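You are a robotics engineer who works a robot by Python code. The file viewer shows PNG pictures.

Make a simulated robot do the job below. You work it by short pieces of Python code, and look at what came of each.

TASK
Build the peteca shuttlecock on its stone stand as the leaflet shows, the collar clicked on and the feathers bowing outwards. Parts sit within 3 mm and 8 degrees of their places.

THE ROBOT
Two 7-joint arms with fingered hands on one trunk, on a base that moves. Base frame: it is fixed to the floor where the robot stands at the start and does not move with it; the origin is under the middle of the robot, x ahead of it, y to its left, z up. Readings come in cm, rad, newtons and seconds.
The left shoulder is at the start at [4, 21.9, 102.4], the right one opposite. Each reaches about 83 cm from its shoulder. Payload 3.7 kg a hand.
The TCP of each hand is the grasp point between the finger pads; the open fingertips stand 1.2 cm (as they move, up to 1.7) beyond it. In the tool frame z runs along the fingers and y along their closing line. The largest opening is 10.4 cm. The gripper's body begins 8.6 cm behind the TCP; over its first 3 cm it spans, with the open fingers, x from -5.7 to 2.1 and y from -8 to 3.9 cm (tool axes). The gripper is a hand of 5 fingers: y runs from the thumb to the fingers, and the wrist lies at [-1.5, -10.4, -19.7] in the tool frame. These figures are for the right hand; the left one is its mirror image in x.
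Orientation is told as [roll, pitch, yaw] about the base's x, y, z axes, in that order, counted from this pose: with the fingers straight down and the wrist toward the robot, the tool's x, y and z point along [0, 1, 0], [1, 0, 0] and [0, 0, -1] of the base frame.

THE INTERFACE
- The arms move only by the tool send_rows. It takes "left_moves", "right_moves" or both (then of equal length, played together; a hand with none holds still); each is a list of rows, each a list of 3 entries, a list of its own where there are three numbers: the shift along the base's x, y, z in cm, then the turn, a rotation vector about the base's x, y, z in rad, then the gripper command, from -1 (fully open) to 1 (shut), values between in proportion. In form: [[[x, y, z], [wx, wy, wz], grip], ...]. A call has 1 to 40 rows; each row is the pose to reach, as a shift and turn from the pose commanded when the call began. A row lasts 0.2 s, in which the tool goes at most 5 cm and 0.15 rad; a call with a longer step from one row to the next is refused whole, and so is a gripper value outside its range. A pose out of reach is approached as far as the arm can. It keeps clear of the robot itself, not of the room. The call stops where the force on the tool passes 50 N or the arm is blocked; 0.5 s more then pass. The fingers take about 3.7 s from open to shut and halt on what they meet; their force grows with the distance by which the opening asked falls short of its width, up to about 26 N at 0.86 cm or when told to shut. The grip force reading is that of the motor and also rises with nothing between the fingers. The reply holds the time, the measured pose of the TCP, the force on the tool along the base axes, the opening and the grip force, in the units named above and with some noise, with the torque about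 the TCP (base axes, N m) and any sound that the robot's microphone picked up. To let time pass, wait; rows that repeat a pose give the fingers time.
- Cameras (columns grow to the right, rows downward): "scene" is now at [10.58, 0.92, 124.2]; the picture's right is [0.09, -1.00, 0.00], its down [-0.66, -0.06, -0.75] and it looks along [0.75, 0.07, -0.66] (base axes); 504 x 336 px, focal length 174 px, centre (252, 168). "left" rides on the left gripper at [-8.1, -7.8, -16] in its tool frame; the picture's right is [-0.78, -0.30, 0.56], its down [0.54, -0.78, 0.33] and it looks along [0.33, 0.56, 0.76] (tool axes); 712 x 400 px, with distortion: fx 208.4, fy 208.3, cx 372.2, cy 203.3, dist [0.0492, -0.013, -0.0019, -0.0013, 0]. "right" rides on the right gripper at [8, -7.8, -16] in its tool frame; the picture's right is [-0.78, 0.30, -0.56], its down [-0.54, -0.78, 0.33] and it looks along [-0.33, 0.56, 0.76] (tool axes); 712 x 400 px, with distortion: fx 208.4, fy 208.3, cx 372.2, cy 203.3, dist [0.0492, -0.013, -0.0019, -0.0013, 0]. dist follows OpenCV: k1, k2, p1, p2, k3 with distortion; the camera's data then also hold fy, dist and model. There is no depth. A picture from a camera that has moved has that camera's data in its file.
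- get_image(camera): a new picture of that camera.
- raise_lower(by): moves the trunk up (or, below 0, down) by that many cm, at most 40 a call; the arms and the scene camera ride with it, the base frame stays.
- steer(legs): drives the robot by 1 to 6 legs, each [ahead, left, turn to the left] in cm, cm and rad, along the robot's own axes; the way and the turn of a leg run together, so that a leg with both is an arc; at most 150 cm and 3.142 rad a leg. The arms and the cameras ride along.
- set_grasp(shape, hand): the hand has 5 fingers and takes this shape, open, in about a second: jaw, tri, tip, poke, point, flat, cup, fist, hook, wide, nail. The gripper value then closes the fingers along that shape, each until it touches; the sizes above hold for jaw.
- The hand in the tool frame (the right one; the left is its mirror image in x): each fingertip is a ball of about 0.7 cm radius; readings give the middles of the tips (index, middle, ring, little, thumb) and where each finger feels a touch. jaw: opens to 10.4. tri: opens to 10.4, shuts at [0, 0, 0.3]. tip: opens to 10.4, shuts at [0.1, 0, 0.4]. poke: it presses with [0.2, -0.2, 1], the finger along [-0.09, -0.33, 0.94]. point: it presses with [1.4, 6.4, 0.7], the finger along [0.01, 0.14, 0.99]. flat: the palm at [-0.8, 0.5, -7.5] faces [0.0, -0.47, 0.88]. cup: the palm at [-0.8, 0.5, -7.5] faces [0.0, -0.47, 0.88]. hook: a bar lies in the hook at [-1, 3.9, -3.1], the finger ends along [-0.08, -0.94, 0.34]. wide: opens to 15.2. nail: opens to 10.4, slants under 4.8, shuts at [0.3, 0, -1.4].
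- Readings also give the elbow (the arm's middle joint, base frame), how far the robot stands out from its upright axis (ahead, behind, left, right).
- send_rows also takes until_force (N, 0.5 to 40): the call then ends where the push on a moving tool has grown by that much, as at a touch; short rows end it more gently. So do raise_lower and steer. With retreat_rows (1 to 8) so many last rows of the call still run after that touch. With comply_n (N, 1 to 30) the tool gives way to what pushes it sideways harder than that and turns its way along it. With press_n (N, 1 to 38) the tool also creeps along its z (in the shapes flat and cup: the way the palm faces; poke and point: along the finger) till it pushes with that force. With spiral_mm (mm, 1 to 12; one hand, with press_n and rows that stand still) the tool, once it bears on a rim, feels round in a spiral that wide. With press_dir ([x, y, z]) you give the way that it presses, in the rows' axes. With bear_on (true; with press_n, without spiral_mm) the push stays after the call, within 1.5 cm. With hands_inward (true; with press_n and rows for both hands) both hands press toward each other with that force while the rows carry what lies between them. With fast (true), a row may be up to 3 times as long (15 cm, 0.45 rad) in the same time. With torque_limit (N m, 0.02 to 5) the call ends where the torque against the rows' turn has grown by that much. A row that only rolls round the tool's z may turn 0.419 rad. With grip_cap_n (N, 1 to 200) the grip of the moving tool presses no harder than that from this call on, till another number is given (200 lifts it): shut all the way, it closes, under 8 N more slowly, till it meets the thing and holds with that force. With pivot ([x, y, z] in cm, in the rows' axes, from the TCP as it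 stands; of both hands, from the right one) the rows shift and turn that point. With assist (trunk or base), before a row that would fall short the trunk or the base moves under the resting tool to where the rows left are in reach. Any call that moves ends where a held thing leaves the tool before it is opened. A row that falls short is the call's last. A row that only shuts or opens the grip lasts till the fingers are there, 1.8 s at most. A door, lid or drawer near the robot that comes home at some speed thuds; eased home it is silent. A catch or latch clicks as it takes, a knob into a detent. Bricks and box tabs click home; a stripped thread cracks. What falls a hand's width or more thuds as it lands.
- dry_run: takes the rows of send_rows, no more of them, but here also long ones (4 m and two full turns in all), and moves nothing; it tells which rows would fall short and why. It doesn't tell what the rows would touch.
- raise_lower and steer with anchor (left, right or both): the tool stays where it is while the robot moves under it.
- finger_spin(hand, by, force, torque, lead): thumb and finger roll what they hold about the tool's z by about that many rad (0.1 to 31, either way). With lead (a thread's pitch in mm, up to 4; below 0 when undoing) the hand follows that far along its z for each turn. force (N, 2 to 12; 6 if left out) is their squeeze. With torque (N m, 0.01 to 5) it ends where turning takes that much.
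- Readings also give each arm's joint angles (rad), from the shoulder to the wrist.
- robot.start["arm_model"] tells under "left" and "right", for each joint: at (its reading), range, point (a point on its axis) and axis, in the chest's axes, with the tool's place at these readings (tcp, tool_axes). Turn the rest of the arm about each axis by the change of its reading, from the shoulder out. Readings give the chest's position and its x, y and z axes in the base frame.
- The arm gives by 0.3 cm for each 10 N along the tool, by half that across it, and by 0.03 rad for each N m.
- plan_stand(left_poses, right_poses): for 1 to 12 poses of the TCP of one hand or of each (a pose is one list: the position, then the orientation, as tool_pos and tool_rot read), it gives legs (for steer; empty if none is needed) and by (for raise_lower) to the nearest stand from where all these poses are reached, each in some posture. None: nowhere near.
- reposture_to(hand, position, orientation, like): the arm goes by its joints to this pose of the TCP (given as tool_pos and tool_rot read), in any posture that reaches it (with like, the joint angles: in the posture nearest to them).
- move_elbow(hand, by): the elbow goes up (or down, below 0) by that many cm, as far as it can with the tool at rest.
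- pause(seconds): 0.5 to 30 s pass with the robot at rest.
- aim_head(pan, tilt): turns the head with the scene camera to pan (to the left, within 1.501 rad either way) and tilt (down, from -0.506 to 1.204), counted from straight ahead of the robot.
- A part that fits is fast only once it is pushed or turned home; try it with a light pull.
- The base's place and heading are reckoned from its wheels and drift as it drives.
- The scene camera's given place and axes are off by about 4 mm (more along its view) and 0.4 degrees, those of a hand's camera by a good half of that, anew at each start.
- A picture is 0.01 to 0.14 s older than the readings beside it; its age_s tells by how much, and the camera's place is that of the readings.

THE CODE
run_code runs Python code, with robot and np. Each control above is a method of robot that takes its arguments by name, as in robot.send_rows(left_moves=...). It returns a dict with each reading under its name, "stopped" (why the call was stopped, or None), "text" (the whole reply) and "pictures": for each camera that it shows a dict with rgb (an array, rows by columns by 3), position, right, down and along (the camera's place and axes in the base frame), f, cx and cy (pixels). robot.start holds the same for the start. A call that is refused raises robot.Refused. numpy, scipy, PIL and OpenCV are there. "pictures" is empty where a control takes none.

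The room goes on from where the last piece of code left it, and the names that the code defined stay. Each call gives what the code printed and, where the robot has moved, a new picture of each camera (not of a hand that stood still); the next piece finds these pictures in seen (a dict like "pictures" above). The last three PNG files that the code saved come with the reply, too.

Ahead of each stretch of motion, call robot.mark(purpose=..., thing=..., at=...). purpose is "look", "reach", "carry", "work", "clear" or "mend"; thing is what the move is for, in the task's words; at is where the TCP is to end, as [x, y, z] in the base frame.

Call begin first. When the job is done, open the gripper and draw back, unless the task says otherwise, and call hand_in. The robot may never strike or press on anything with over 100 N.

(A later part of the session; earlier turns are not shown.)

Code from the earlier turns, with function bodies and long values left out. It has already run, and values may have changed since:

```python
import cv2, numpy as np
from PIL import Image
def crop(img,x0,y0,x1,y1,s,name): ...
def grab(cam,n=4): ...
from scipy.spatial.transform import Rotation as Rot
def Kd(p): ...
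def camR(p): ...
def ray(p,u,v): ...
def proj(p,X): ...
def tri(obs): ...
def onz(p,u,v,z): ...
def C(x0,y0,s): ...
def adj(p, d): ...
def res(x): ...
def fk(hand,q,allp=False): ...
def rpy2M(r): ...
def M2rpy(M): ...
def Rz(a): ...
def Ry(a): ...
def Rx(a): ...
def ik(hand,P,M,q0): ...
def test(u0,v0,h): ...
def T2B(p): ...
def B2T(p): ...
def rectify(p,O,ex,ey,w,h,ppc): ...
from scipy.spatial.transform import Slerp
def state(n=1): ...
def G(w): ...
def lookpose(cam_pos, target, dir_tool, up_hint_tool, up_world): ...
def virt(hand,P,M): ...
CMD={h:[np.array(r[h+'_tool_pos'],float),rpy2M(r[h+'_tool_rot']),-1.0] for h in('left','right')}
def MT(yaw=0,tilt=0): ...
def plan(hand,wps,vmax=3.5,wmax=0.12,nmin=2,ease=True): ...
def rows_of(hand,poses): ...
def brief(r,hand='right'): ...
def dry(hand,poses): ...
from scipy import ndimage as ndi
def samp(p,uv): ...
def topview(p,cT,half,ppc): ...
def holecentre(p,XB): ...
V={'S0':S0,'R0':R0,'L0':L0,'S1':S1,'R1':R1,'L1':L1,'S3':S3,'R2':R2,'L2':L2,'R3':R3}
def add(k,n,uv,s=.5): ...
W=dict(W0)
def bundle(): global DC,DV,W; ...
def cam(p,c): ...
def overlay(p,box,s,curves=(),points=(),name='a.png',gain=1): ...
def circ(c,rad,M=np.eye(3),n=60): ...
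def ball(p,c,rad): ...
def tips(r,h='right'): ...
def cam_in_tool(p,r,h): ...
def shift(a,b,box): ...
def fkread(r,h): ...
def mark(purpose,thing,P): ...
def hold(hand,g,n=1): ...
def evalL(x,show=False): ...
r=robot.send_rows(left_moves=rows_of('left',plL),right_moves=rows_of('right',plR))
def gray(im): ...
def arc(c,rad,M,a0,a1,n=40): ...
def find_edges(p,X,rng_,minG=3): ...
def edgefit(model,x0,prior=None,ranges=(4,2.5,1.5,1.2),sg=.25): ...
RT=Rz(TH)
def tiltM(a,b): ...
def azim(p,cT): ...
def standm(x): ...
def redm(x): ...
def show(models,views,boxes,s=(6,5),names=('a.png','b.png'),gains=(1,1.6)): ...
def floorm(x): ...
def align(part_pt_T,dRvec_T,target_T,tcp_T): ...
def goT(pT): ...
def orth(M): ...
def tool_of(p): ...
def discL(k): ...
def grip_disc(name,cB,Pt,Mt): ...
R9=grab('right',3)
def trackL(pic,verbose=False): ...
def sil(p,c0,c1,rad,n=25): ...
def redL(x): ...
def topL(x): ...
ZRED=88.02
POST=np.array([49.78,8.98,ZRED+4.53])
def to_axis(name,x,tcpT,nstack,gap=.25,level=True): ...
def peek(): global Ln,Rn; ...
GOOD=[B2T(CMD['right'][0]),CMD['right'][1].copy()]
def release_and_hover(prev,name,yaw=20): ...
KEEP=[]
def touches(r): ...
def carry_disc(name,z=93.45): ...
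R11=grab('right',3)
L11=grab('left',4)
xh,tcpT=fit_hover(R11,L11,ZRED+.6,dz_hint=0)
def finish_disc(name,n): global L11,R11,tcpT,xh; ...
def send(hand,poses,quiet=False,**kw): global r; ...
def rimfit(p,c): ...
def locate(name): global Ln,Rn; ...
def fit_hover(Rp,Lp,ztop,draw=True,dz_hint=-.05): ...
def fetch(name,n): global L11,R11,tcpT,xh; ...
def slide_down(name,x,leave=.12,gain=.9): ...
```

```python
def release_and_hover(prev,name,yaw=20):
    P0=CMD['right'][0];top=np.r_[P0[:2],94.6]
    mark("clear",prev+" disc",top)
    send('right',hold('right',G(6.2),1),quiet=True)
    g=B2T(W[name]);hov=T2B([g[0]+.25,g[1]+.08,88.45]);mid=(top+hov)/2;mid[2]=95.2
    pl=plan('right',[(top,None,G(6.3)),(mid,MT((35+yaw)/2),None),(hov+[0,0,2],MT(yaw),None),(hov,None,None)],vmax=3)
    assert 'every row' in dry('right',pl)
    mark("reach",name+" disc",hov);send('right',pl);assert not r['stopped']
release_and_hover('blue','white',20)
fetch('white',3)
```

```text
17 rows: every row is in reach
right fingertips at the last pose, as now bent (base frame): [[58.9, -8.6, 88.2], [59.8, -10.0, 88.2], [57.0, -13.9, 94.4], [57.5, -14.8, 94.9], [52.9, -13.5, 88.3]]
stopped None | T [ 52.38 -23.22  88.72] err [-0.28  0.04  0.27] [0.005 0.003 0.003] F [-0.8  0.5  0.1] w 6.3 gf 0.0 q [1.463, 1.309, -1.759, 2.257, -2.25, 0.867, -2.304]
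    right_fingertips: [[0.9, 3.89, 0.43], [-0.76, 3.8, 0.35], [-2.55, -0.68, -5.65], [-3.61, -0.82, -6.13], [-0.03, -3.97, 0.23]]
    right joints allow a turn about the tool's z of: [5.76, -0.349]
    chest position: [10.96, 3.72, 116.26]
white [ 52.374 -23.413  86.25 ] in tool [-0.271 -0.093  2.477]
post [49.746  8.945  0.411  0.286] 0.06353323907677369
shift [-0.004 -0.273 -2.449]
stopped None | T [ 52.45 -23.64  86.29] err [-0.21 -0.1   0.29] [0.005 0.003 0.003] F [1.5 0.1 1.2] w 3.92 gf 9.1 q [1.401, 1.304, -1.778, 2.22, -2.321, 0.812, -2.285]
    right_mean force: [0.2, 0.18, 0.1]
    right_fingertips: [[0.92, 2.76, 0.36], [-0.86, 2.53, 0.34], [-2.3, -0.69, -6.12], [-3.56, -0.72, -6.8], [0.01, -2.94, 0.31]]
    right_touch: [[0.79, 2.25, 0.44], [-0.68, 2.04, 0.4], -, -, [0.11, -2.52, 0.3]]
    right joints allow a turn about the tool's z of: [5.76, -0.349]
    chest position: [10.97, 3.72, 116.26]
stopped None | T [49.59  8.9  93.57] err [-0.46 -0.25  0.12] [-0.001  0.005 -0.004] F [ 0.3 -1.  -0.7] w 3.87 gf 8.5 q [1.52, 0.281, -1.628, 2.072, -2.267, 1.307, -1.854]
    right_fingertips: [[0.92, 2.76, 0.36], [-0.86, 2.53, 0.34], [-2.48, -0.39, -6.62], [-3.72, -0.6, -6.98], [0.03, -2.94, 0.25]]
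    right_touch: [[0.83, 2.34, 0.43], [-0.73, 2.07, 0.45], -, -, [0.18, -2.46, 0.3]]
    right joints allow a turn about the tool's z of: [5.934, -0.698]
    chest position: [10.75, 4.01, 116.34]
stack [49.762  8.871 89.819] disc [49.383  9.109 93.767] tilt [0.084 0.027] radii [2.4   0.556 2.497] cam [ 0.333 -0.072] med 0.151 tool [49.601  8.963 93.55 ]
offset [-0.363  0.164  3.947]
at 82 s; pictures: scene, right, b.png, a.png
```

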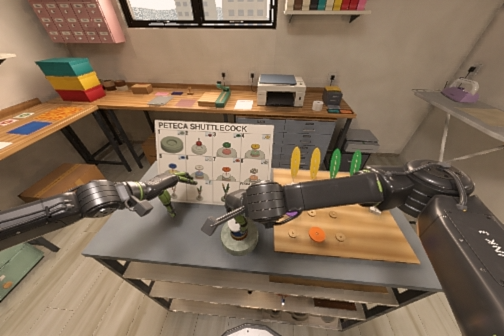

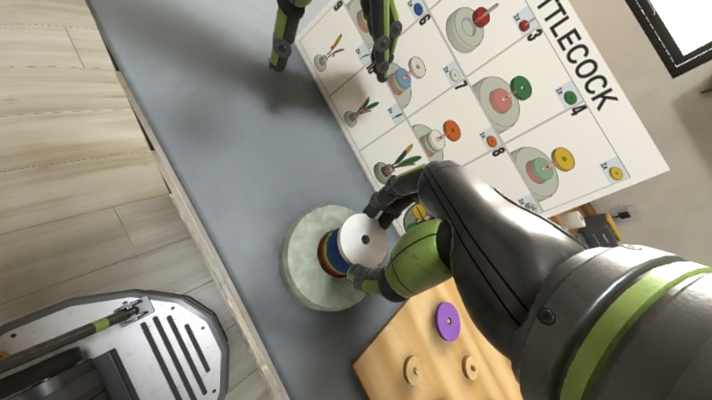

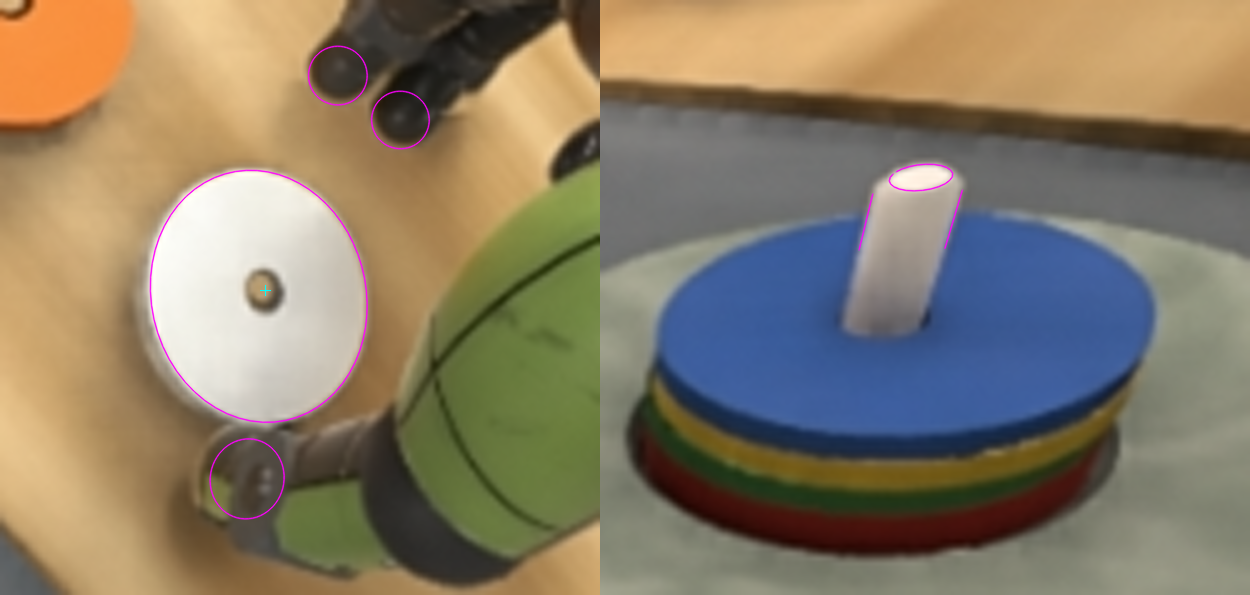

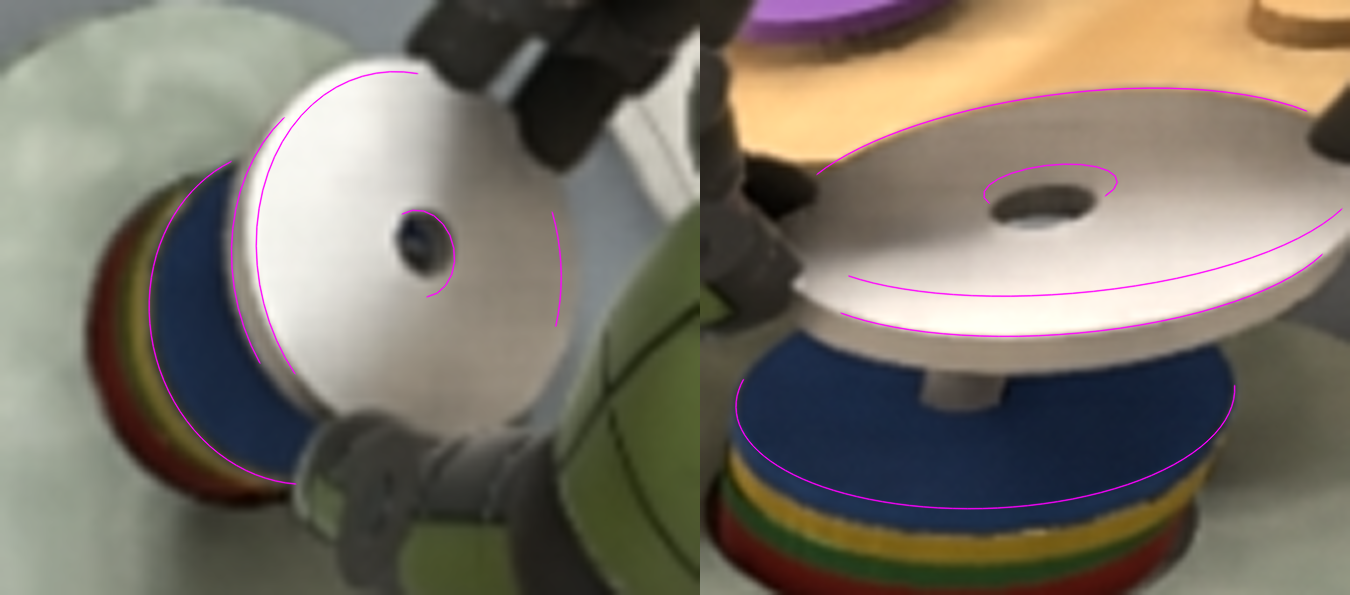

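```python
def darkblob(p,X,rad):
    uv=proj(p,X)[0];x0,y0=(uv-rad).astype(int);g=p['rgb'][y0:y0+2*rad+1,x0:x0+2*rad+1].sum(2);g=ndi.gaussian_filter(g,2)/ndi.gaussian_filter(g,5)
    y,x=np.unravel_index(g.argmin(),g.shape);return x0+x+.5,y0+y+.5
def fit_hover(Rp,Lp,ztop,draw=True,dz_hint=-.05,holes=None):
    global INH
    pL=trackL(Lp);pR0=cam(Rp,'R');Pt,Mt=tool_of(Rp);Pm=(Pt+np.array(r['right_tool_pos']))/2;pR0['position']=pR0['position']+Pm-Pt
    starts=[B2T(Pm+Mt@(INH+d)) for d in([0,0,0],[.25,0,0],[-.25,0,0],[0,0,.2],[0,0,-.2],[.25,0,.2])]
    if holes: starts.append(B2T(tri([(pR0,*holes[0]),(pL,*holes[1])])[0]))
    gap=starts[0][2]-ztop
    def model(x):
        pR=adj(pR0,np.r_[x[10],x[11],0,0,0,0]);c=T2B(x[:3]);d=T2B(x[3:6]);M=tiltM(x[6],x[7]);aL=azim(pL,x[:3]);aR=azim(pR,x[:3])
        wl=115 if gap>4.6 else 95 if gap>3.5 else 80;wr=(85,90) if gap>4.6 else (60,70)
        return [(pL,arc(c,x[12],RT,aL-wl,aL+wl,60)),(pR,arc(c,x[12],RT,aR-wr[1],aR+wr[0],40)),
           (pL,arc(d,x[8],M,aL-40,aL+70,30)),(pL,arc(d,x[8],M,aL+125,aL+250,30)),(pL,arc(d-.6*M[:,2],x[8],M,aL-40,aL+70,30)),(pL,arc(d,x[9],M,aL+60,aL+300,16)),
           (pR,arc(d,x[8],M,aR-110,aR+20,25)),(pR,arc(d,x[8],M,aR+140,aR+178,10)),(pR,arc(d,x[9],M,aR+80,aR+280,12)),(pR,arc(d-.6*M[:,2],x[8],M,aR-65,aR+15,15))]
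    fits=[edgefit(model,np.r_[POST[:2],ztop,c0,0,0,2.495,.445,0,0,2.5],prior=np.array([.3,.3,.01,.5,.5,.5,.1,.1,.01,.005,.15,.15,.01]),ranges=(3,2.2,1.6,1.2,1.0)) for c0 in starts]
    x,sd,m,n=max(fits,key=lambda f:f[3]-300*f[2]);print([(f[3],round(f[2],2)) for f in fits])
    print('stack',x[:3],'disc',x[3:6],'tilt',x[6:8],'radii',x[[8,9,12]],'cam',x[10:12],'med',round(m,3),'tool',B2T(Pm))
    INH=Mt.T@(T2B(x[3:6])-Pm)
    if draw:
        ms=model(x);a=overlay(ms[1][0],(305,205,405,290),7,[X for q,X in ms if q is not pL],name=None);b=overlay(pL,(570,85,700,204),5,[X for q,X in ms if q is pL],name=None,gain=1.5)
        Image.fromarray(np.hstack([a,b])).save('a.png')
    x[:2]=POST[:2];return x,B2T(Pm)
INH=np.array([0,-.1,-.05])
xh,tcpT=fit_hover(R11,L11,ZRED+1.8,holes=((305+423/7,205+243/7),(570+343/5,85+206/5)));print('offset',xh[3:6]-xh[:3])
```

```text
[(198, 0.17), (267, 0.12), (173, 0.14), (267, 0.12), (185, 0.13), (267, 0.12), (267, 0.11)]
stack [49.75   8.905 89.265] disc [49.333  9.263 93.588] tilt [-0.009 -0.003] radii [2.504 0.442 2.492] cam [ 0.083 -0.021] med 0.113 tool [49.601  8.963 93.55 ]
offset [-0.413  0.318  4.322]
at 82 s; pictures: a.png
```

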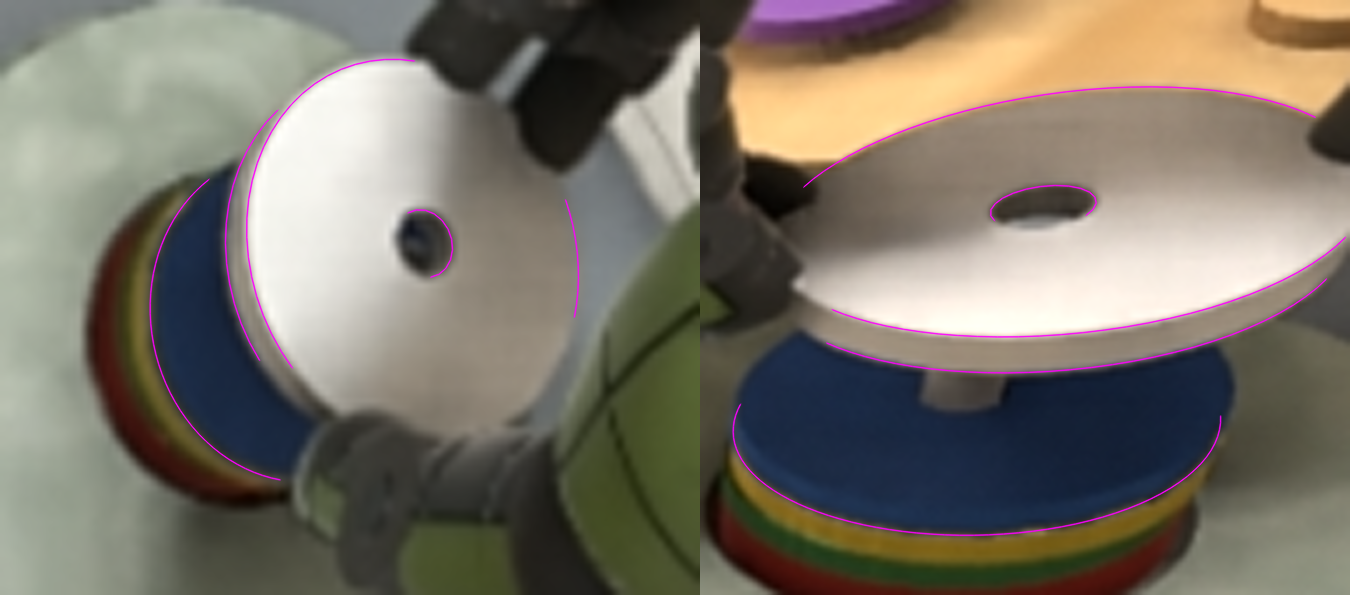

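```python
def fit_hover(Rp,Lp,ztop,draw=True,dz_hint=None):
    global INH
    pL=trackL(Lp);pR0=cam(Rp,'R');Pt,Mt=tool_of(Rp);Pm=(Pt+np.array(r['right_tool_pos']))/2;pR0['position']=pR0['position']+Pm-Pt
    starts=[B2T(Pm+Mt@(INH+d)) for d in([0,0,0],[.25,0,0],[-.25,0,0],[0,0,.2],[0,0,-.2],[.25,0,.2])]
    def model(x):
        pR=adj(pR0,np.r_[x[10],x[11],0,0,0,0]);c=T2B([x[0],x[1],ztop-.6]);d=T2B(x[3:6]);M=tiltM(x[6],x[7]);aL=azim(pL,x[:3]);aR=azim(pR,x[:3])
        return [(pL,arc(c,x[12],RT,aL-78,aL+78,60)),(pR,arc(c,x[12],RT,aR-65,aR+60,40)),
           (pL,arc(d,x[8],M,aL-40,aL+70,30)),(pL,arc(d,x[8],M,aL+125,aL+250,30)),(pL,arc(d-.6*M[:,2],x[8],M,aL-40,aL+70,30)),(pL,arc(d,x[9],M,aL+60,aL+300,16)),
           (pR,arc(d,x[8],M,aR-110,aR+20,25)),(pR,arc(d,x[8],M,aR+140,aR+178,10)),(pR,arc(d,x[9],M,aR+80,aR+280,12)),(pR,arc(d-.6*M[:,2],x[8],M,aR-65,aR+15,15))]
    fits=[edgefit(model,np.r_[POST[:2],ztop,c0,0,0,2.495,.445,0,0,2.5],prior=np.array([.1,.1,.01,.5,.5,.5,.1,.1,.01,.005,.15,.15,.01]),ranges=(2.5,2,1.6,1.2,1.0)) for c0 in starts]
    x,sd,m,n=max(fits,key=lambda f:f[3]-300*f[2]);print([(f[3],round(f[2],2)) for f in fits])
    print('stack',x[:3],'disc',x[3:6],'tilt',x[6:8],'radii',x[[8,9,12]],'cam',x[10:12],'med',round(m,3),'tool',B2T(Pm))
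    INH=Mt.T@(T2B(x[3:6])-Pm)
    if draw:
        ms=model(x);a=overlay(ms[1][0],(305,205,405,290),7,[X for q,X in ms if q is not pL],name=None);b=overlay(pL,(570,85,700,204),5,[X for q,X in ms if q is pL],name=None,gain=1.5)
        Image.fromarray(np.hstack([a,b])).save('c.png')
    assert n>245 and np.abs(x[10:12]).max()<.25 and np.linalg.norm(x[:2]-POST[:2])<.15
    x[:2]=POST[:2];return x,B2T(Pm)
xh,tcpT=fit_hover(R11,L11,ZRED+1.8);print('offset',xh[3:6]-xh[:3])
finish_disc('white',3)
```

```text
[(270, 0.12), (270, 0.12), (209, 0.19), (270, 0.12), (270, 0.11), (194, 0.14)]
stack [49.759  8.873 89.82 ] disc [49.342  9.238 93.567] tilt [-0.009 -0.003] radii [2.507 0.442 2.488] cam [0.089 0.002] med 0.115 tool [49.601  8.963 93.55 ]
offset [-0.404  0.293  3.747]
shift [ 0.404 -0.293 -0.24 ]
stopped None | T [50.1   8.76 93.37] err [-0.36 -0.09  0.16] [ 0.     0.004 -0.004] F [0.2 0.5 0.4] w 3.87 gf 9.1 q [1.513, 0.295, -1.632, 2.065, -2.272, 1.286, -1.866]
    right_fingertips: [[0.92, 2.76, 0.36], [-0.86, 2.53, 0.34], [-2.48, -0.39, -6.62], [-3.72, -0.6, -6.98], [0.03, -2.94, 0.25]]
    right_touch: [[0.84, 2.34, 0.41], [-0.66, 2.09, 0.43], -, -, [0.18, -2.55, 0.31]]
    right joints allow a turn about the tool's z of: [6.109, -0.698]
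    chest position: [10.74, 4.03, 116.34]
[(274, 0.12), (274, 0.11), (224, 0.12), (274, 0.12), (274, 0.11), (274, 0.12)]
stack [49.771  8.862 89.82 ] disc [49.798  9.062 93.355] tilt [0.001 0.002] radii [2.511 0.445 2.493] cam [ 0.032 -0.028] med 0.114 tool [50.091  8.737 93.333]
offset [0.052 0.117 3.535]
stopped None | T [50.07  8.67 90.66] err [-0.34 -0.08  0.21] [ 0.001  0.005 -0.004] F [0.1 0.2 0.1] w 4.01 gf 9.0 q [1.461, 0.295, -1.679, 2.053, -2.351, 1.257, -1.85]
    right_fingertips: [[1.01, 2.72, 0.39], [-0.86, 2.53, 0.34], [-2.48, -0.39, -6.62], [-3.72, -0.6, -6.98], [0.04, -2.99, 0.35]]
    right_touch: [[0.9, 2.37, 0.45], [-0.71, 1.99, 0.38], -, -, [0.15, -2.42, 0.35]]
    right joints allow a turn about the tool's z of: [5.236, -0.698]
    chest position: [10.74, 4.03, 116.34]
[50.408  8.752 90.455]
at 87 s; pictures: scene, right, c.png, a.png
```

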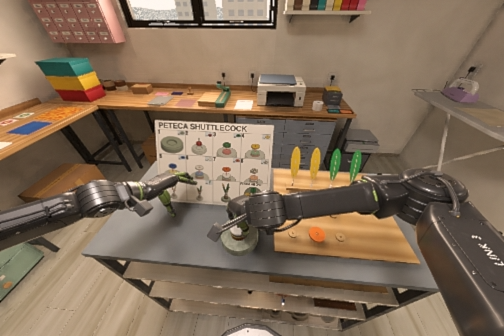

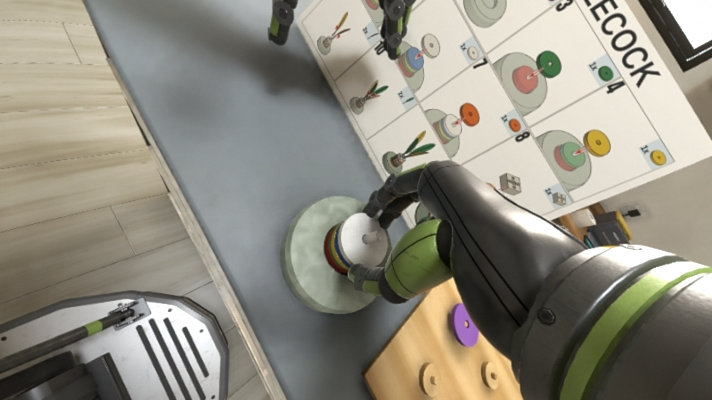

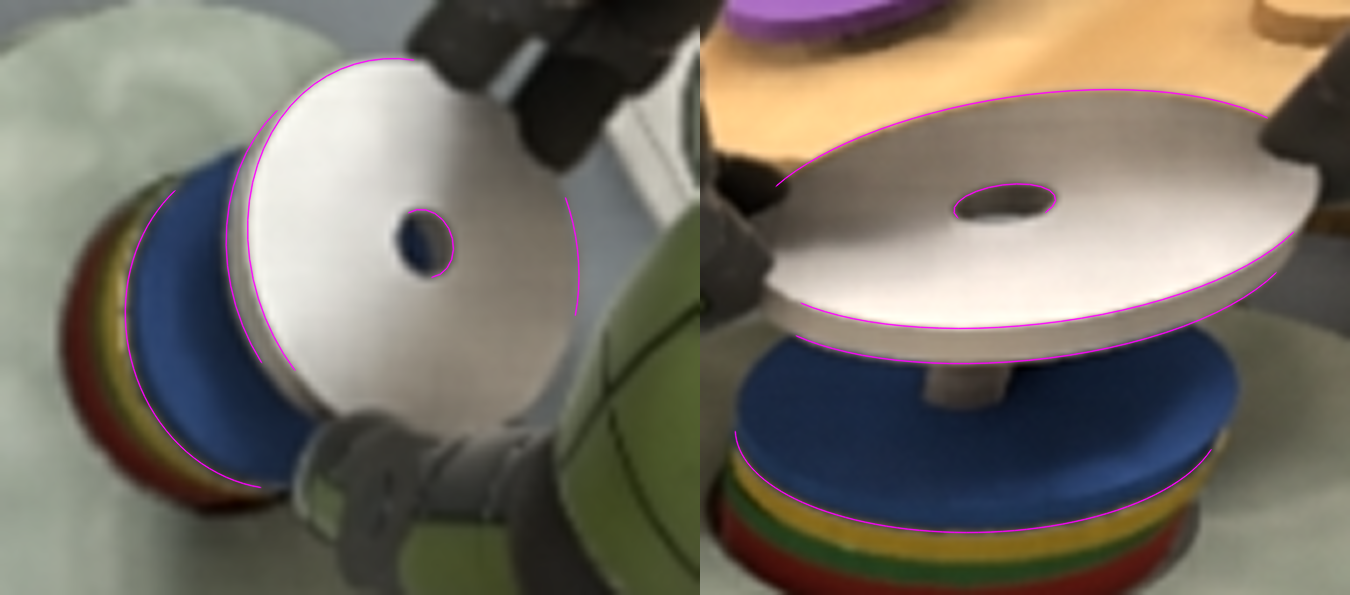

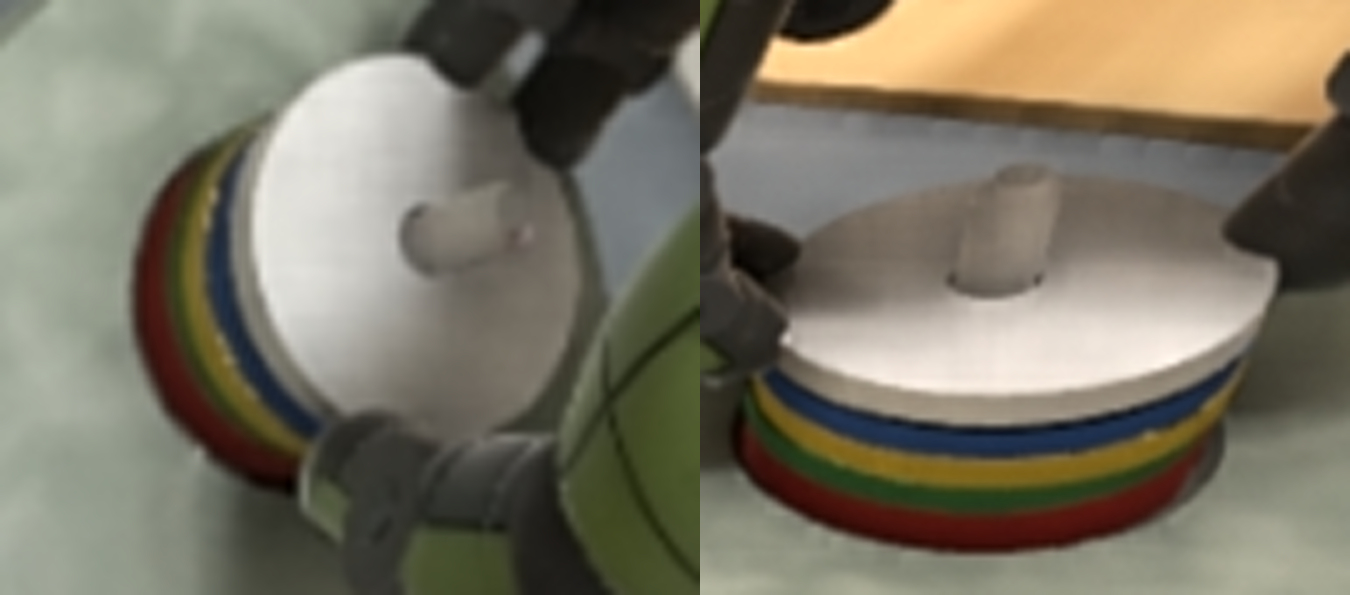

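```python
def grip_disc(name,cB,Pt,Mt):
    d=cB-(Pt+Mt@[-.08,-.05,0.03]);d[:2]*=.7;P=CMD['right'][0]+d;print('shift',B2T(d))
    assert np.linalg.norm(d[:2])<.8 and -3.2<d[2]<-1.5
    mark("reach",name+" disc",P)
    send('right',plan('right',[(P+[0,0,1.0],None,G(6.1)),(P,None,G(5.8))],vmax=.9),quiet=True)
    send('right',hold('right',1.0,2),grip_cap_n=9)
GOOD[0]=np.array([50.12,9.12,0]);INH=np.array([0,-.1,-.05])
release_and_hover('white','orange',22)
fetch('orange',4)
```

```text
14 rows: every row is in reach
right fingertips at the last pose, as now bent (base frame): [[57.1, -1.0, 88.2], [58.1, -2.5, 88.2], [55.2, -6.5, 94.4], [55.9, -7.4, 95.0], [51.3, -6.1, 88.3]]
stopped None | T [ 52.21 -15.74  88.79] err [-0.38 -0.1   0.34] [0.001 0.004 0.006] F [ 0.1 -0.7 -0.6] w 6.19 gf 0.0 q [1.415, 1.084, -1.705, 2.295, -2.36, 1.028, -2.098]
    right_fingertips: [[0.86, 3.79, 0.4], [-0.87, 3.83, 0.4], [-2.52, -0.72, -5.59], [-3.8, -0.8, -6.2], [0.03, -3.91, 0.32]]
    right joints allow a turn about the tool's z of: [5.585, -0.524]
    chest position: [10.92, 3.89, 116.3]
orange [ 52.368 -15.798  86.25 ] in tool [-0.092  0.053  2.488]
post [49.767  8.978  0.399  0.283] 0.08201419828830278
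shift [ 0.062  0.019 -2.458]
stopped None | T [ 52.31 -15.92  86.07] err [-0.35 -0.31  0.08] [0.001 0.004 0.006] F [ 0.1  0.2 -0.7] w 4.23 gf 8.2 q [1.346, 1.073, -1.728, 2.26, -2.447, 0.986, -2.075]
    right_mean force: [0.0, -0.19, -0.2]
    right_fingertips: [[0.87, 2.72, 0.44], [-0.89, 2.75, 0.44], [-2.5, -0.66, -6.21], [-3.58, -0.78, -6.85], [0.04, -2.97, 0.31]]
    right_touch: [[0.71, 2.34, 0.37], [-0.67, 2.23, 0.4], -, -, [0.07, -2.46, 0.3]]
    right joints allow a turn about the tool's z of: [5.585, -0.524]
    chest position: [10.92, 3.89, 116.3]
stopped None | T [49.74  9.17 93.76] err [-0.38  0.05  0.31] [ 0.001  0.    -0.001] F [ 0.3 -0.3 -0.2] w 4.22 gf 9.5 q [1.527, 0.276, -1.621, 2.07, -2.262, 1.311, -1.857]
    right_fingertips: [[0.87, 2.72, 0.44], [-0.89, 2.75, 0.44], [-2.43, -0.45, -6.59], [-3.72, -0.64, -7.01], [0.04, -2.97, 0.31]]
    right_touch: [[0.76, 2.25, 0.35], [-0.68, 2.18, 0.37], -, -, [0.13, -2.52, 0.28]]
    right joints allow a turn about the tool's z of: [5.934, -0.698]
    chest position: [10.92, 3.98, 116.09]
[(279, 0.11), (279, 0.11), (279, 0.11), (264, 0.1), (279, 0.11), (195, 0.1)]
stack [49.779  9.023 90.42 ] disc [49.624  9.257 94.004] tilt [-0.002 -0.01 ] radii [2.488 0.444 2.5  ] cam [0.015 0.064] med 0.112 tool [49.748  9.194 93.758]
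offset [-0.143  0.278  3.584]
at 98 s; pictures: scene, right, b.png, c.png
```

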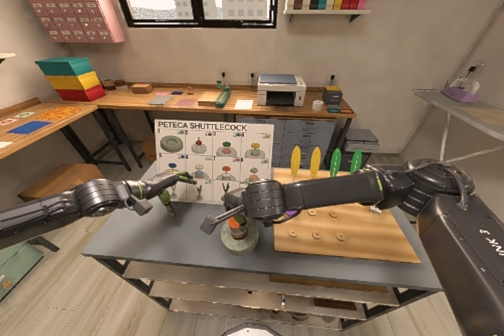

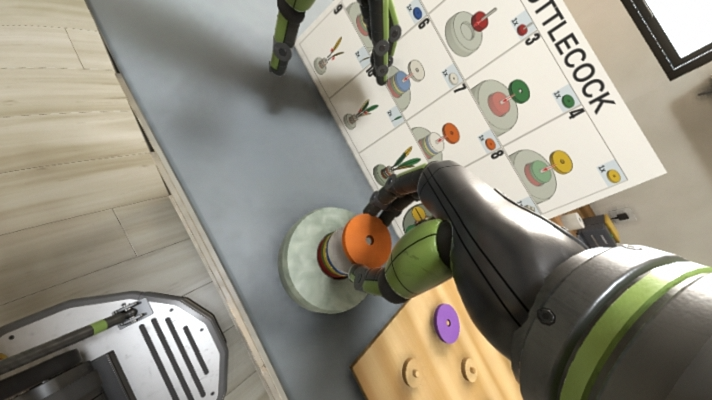

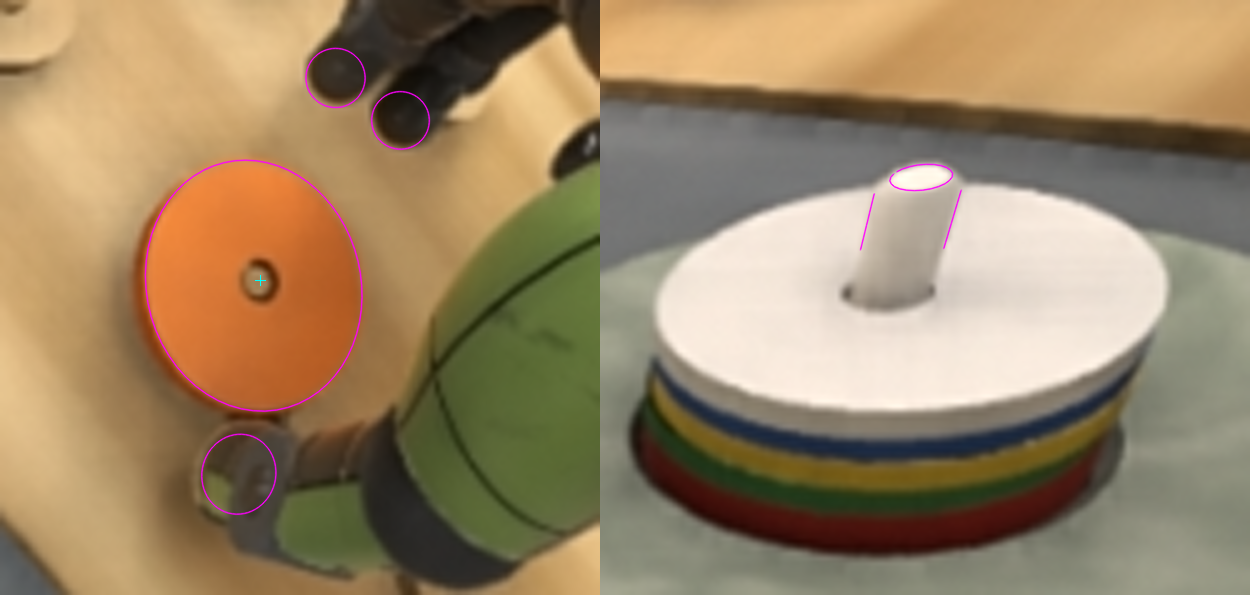

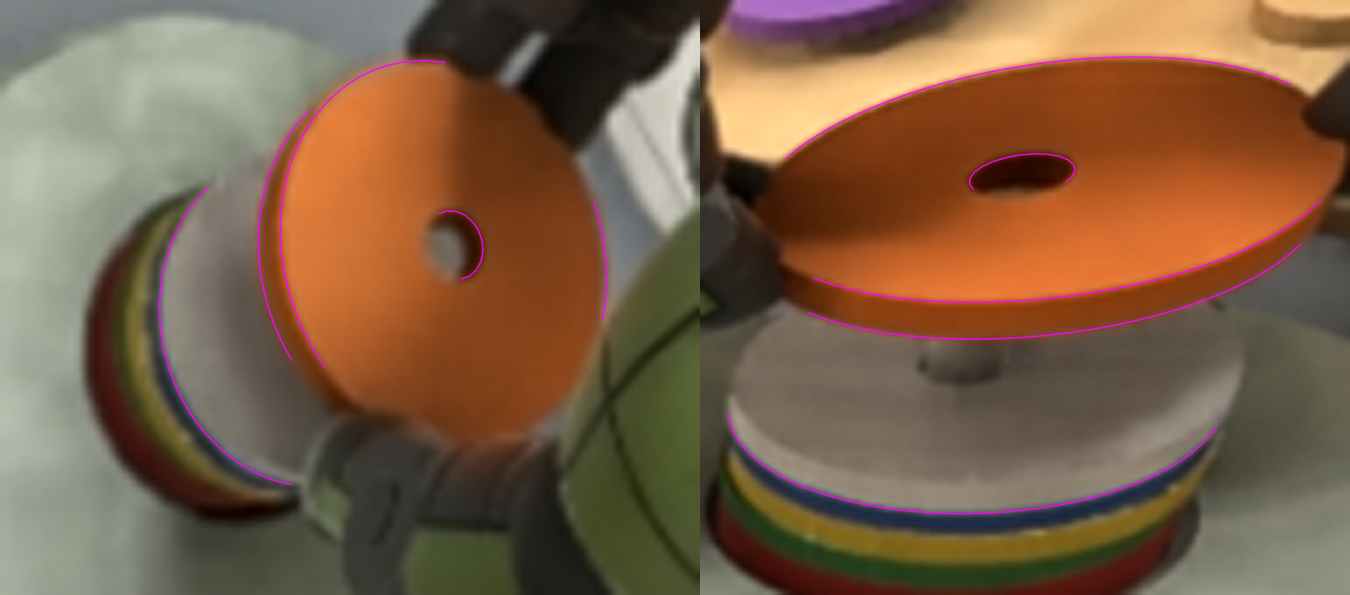

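```python
finish_disc('orange',4)
crop(Rn['rgb'],440,130,570,230,9,'b.png')
```

```text
shift [ 0.14  -0.278 -0.675]
stopped None | T [50.11  8.76 93.14] err [-0.15 -0.08  0.37] [-0.004 -0.    -0.002] F [-0.5 -0.9 -0.8] w 4.15 gf 8.8 q [1.515, 0.288, -1.63, 2.061, -2.265, 1.293, -1.869]
    right_fingertips: [[0.87, 2.72, 0.44], [-0.89, 2.75, 0.44], [-2.43, -0.45, -6.59], [-3.72, -0.64, -7.01], [-0.08, -3.0, 0.3]]
    right_touch: [[0.81, 2.28, 0.43], [-0.69, 2.14, 0.4], -, -, [0.08, -2.47, 0.33]]
    right joints allow a turn about the tool's z of: [5.76, -0.698]
    chest position: [10.91, 3.99, 116.09]
[(280, 0.11), (280, 0.11), (280, 0.11), (280, 0.11), (280, 0.11), (224, 0.12)]
stack [49.771  9.03  90.42 ] disc [49.91  8.96 93.34] tilt [0.001 0.001] radii [2.492 0.443 2.49 ] cam [-0.039  0.002] med 0.107 tool [50.053  8.828 93.07 ]
offset [ 0.143 -0.018  2.92 ]
stopped None | T [49.91  8.81 90.94] err [-0.22 -0.04  0.3 ] [-0.002 -0.001 -0.002] F [1.3 0.5 1.4] w 4.15 gf 8.9 q [1.475, 0.288, -1.669, 2.056, -2.328, 1.272, -1.854]
    right_fingertips: [[0.87, 2.72, 0.44], [-0.89, 2.75, 0.44], [-2.43, -0.45, -6.59], [-3.72, -0.64, -7.01], [0.03, -3.0, 0.33]]
    right_touch: [[0.81, 2.31, 0.42], [-0.71, 2.15, 0.39], -, -, [0.23, -2.39, 0.28]]
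    right joints allow a turn about the tool's z of: [5.585, -0.698]
    chest position: [10.91, 4.0, 116.09]
[50.131  8.859 90.635]
at 102 s; pictures: scene, right, c.png, a.png, b.png
```

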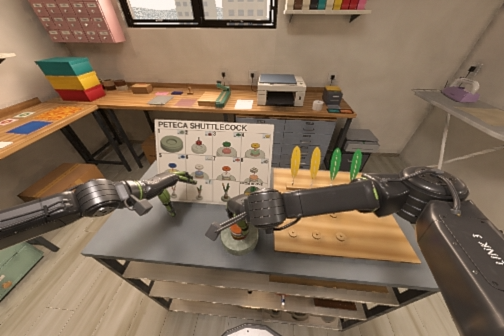

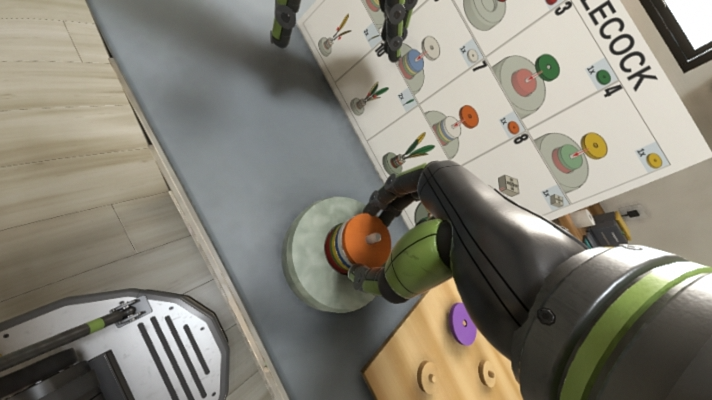

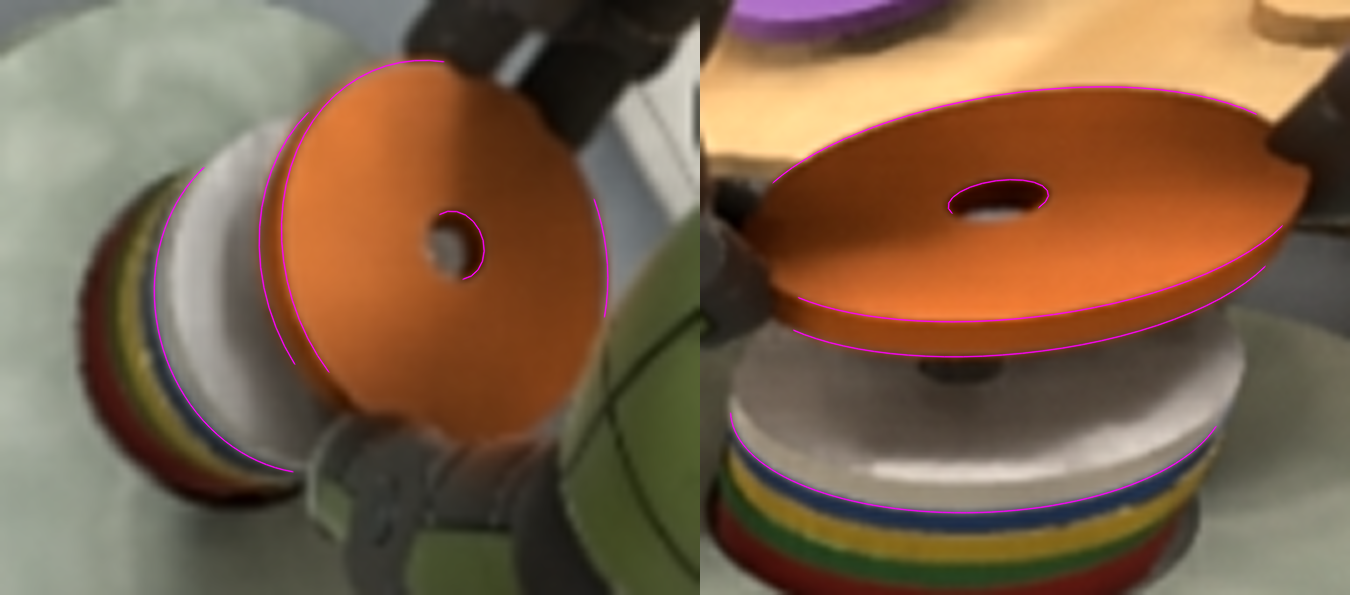

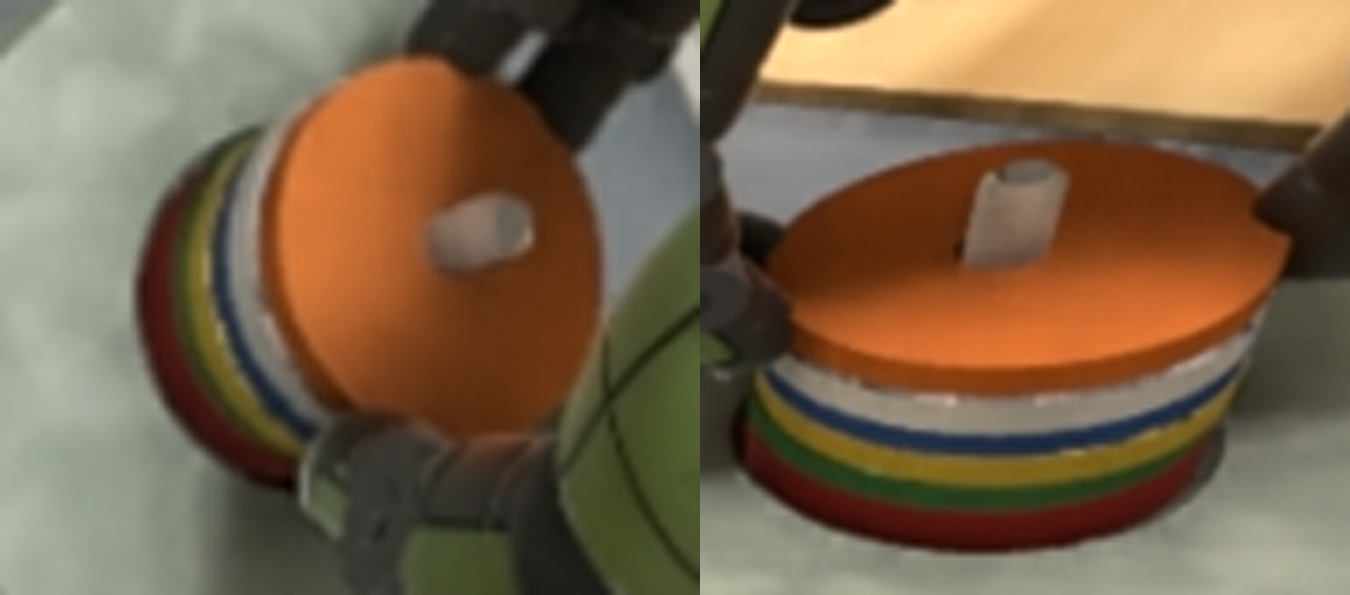

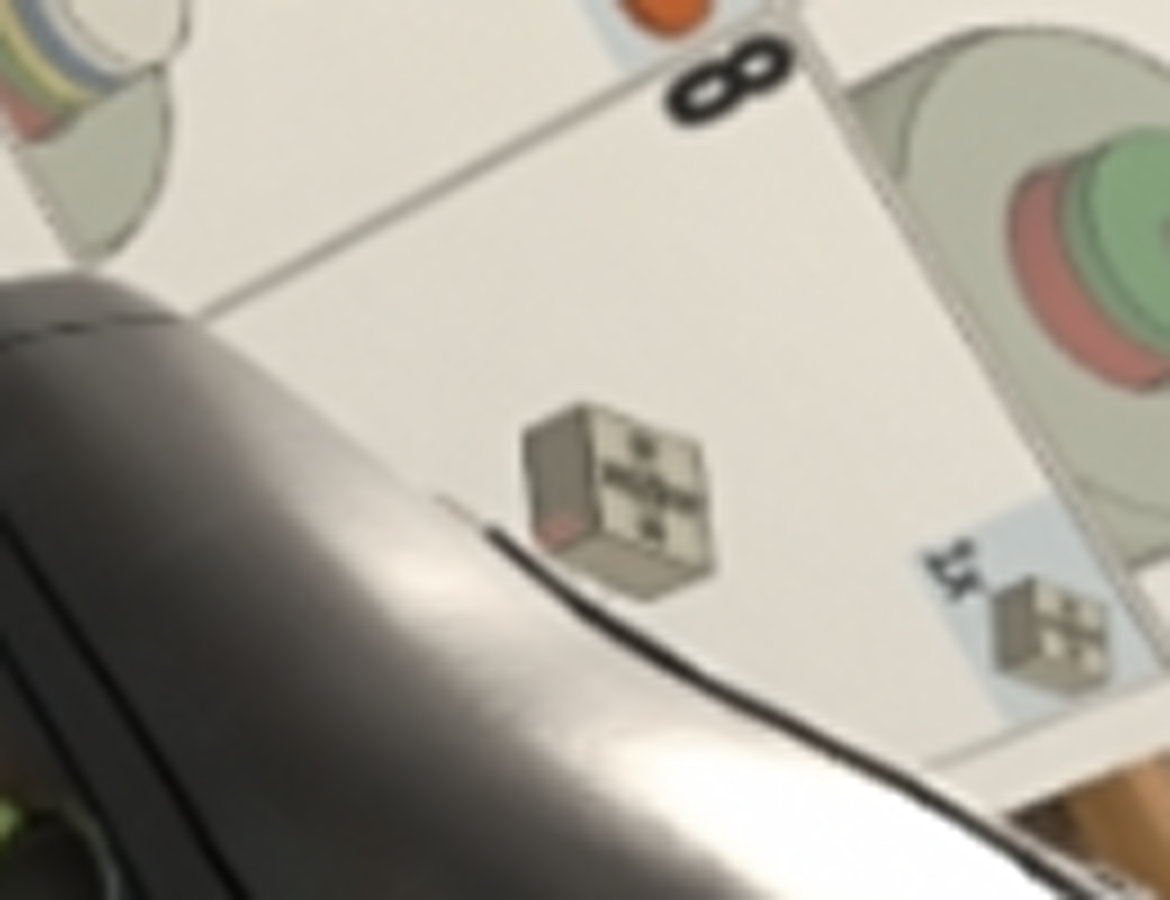

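```python
KV={n:(p,rr) for n,p,rr in KEEP}
V.update({'R9':R9,'Rb':KV['blue'][0],'Rw':KV['white'][0],'Ro':KV['orange'][0],'Ry':KV['yellow'][0]})
tiles=[]
for n in('R3','R4','R8','Rb','Rw','L6'):
    p=cam(V[n],n[0]);O_=T2B([70,-9.46,104])
    tiles.append(rectify(p,O_,T2B([1,0,0]),np.array([0,0,-1.]),11,20,24))
Image.fromarray(np.hstack(tiles)).save('a.png')
tiles=[]
for n,k in(('R3','y1foot'),('R4','y1foot'),('R8','y1foot'),('Rb','y1foot'),('R4','y2foot'),('Rb','y2foot'),('L6','y1foot'),('L6','y2foot')):
    p=cam(V[n],n[0]);u,v=proj(p,W[k]+[0,0,1])[0].astype(int);tiles.append(overlay(p,(u-15,v-15,u+15,v+15),12,name=None,gain=1.4 if n[0]=='L' else 1))
Image.fromarray(np.vstack([np.hstack(tiles[:4]),np.hstack(tiles[4:])])).save('b.png')
Image.fromarray(cv2.resize(V['Rw']['rgb'].astype(np.uint8),None,fx=2,fy=2,interpolation=cv2.INTER_CUBIC)).save('c.png')
```

```text
at 102 s; pictures: a.png, b.png, c.png
```

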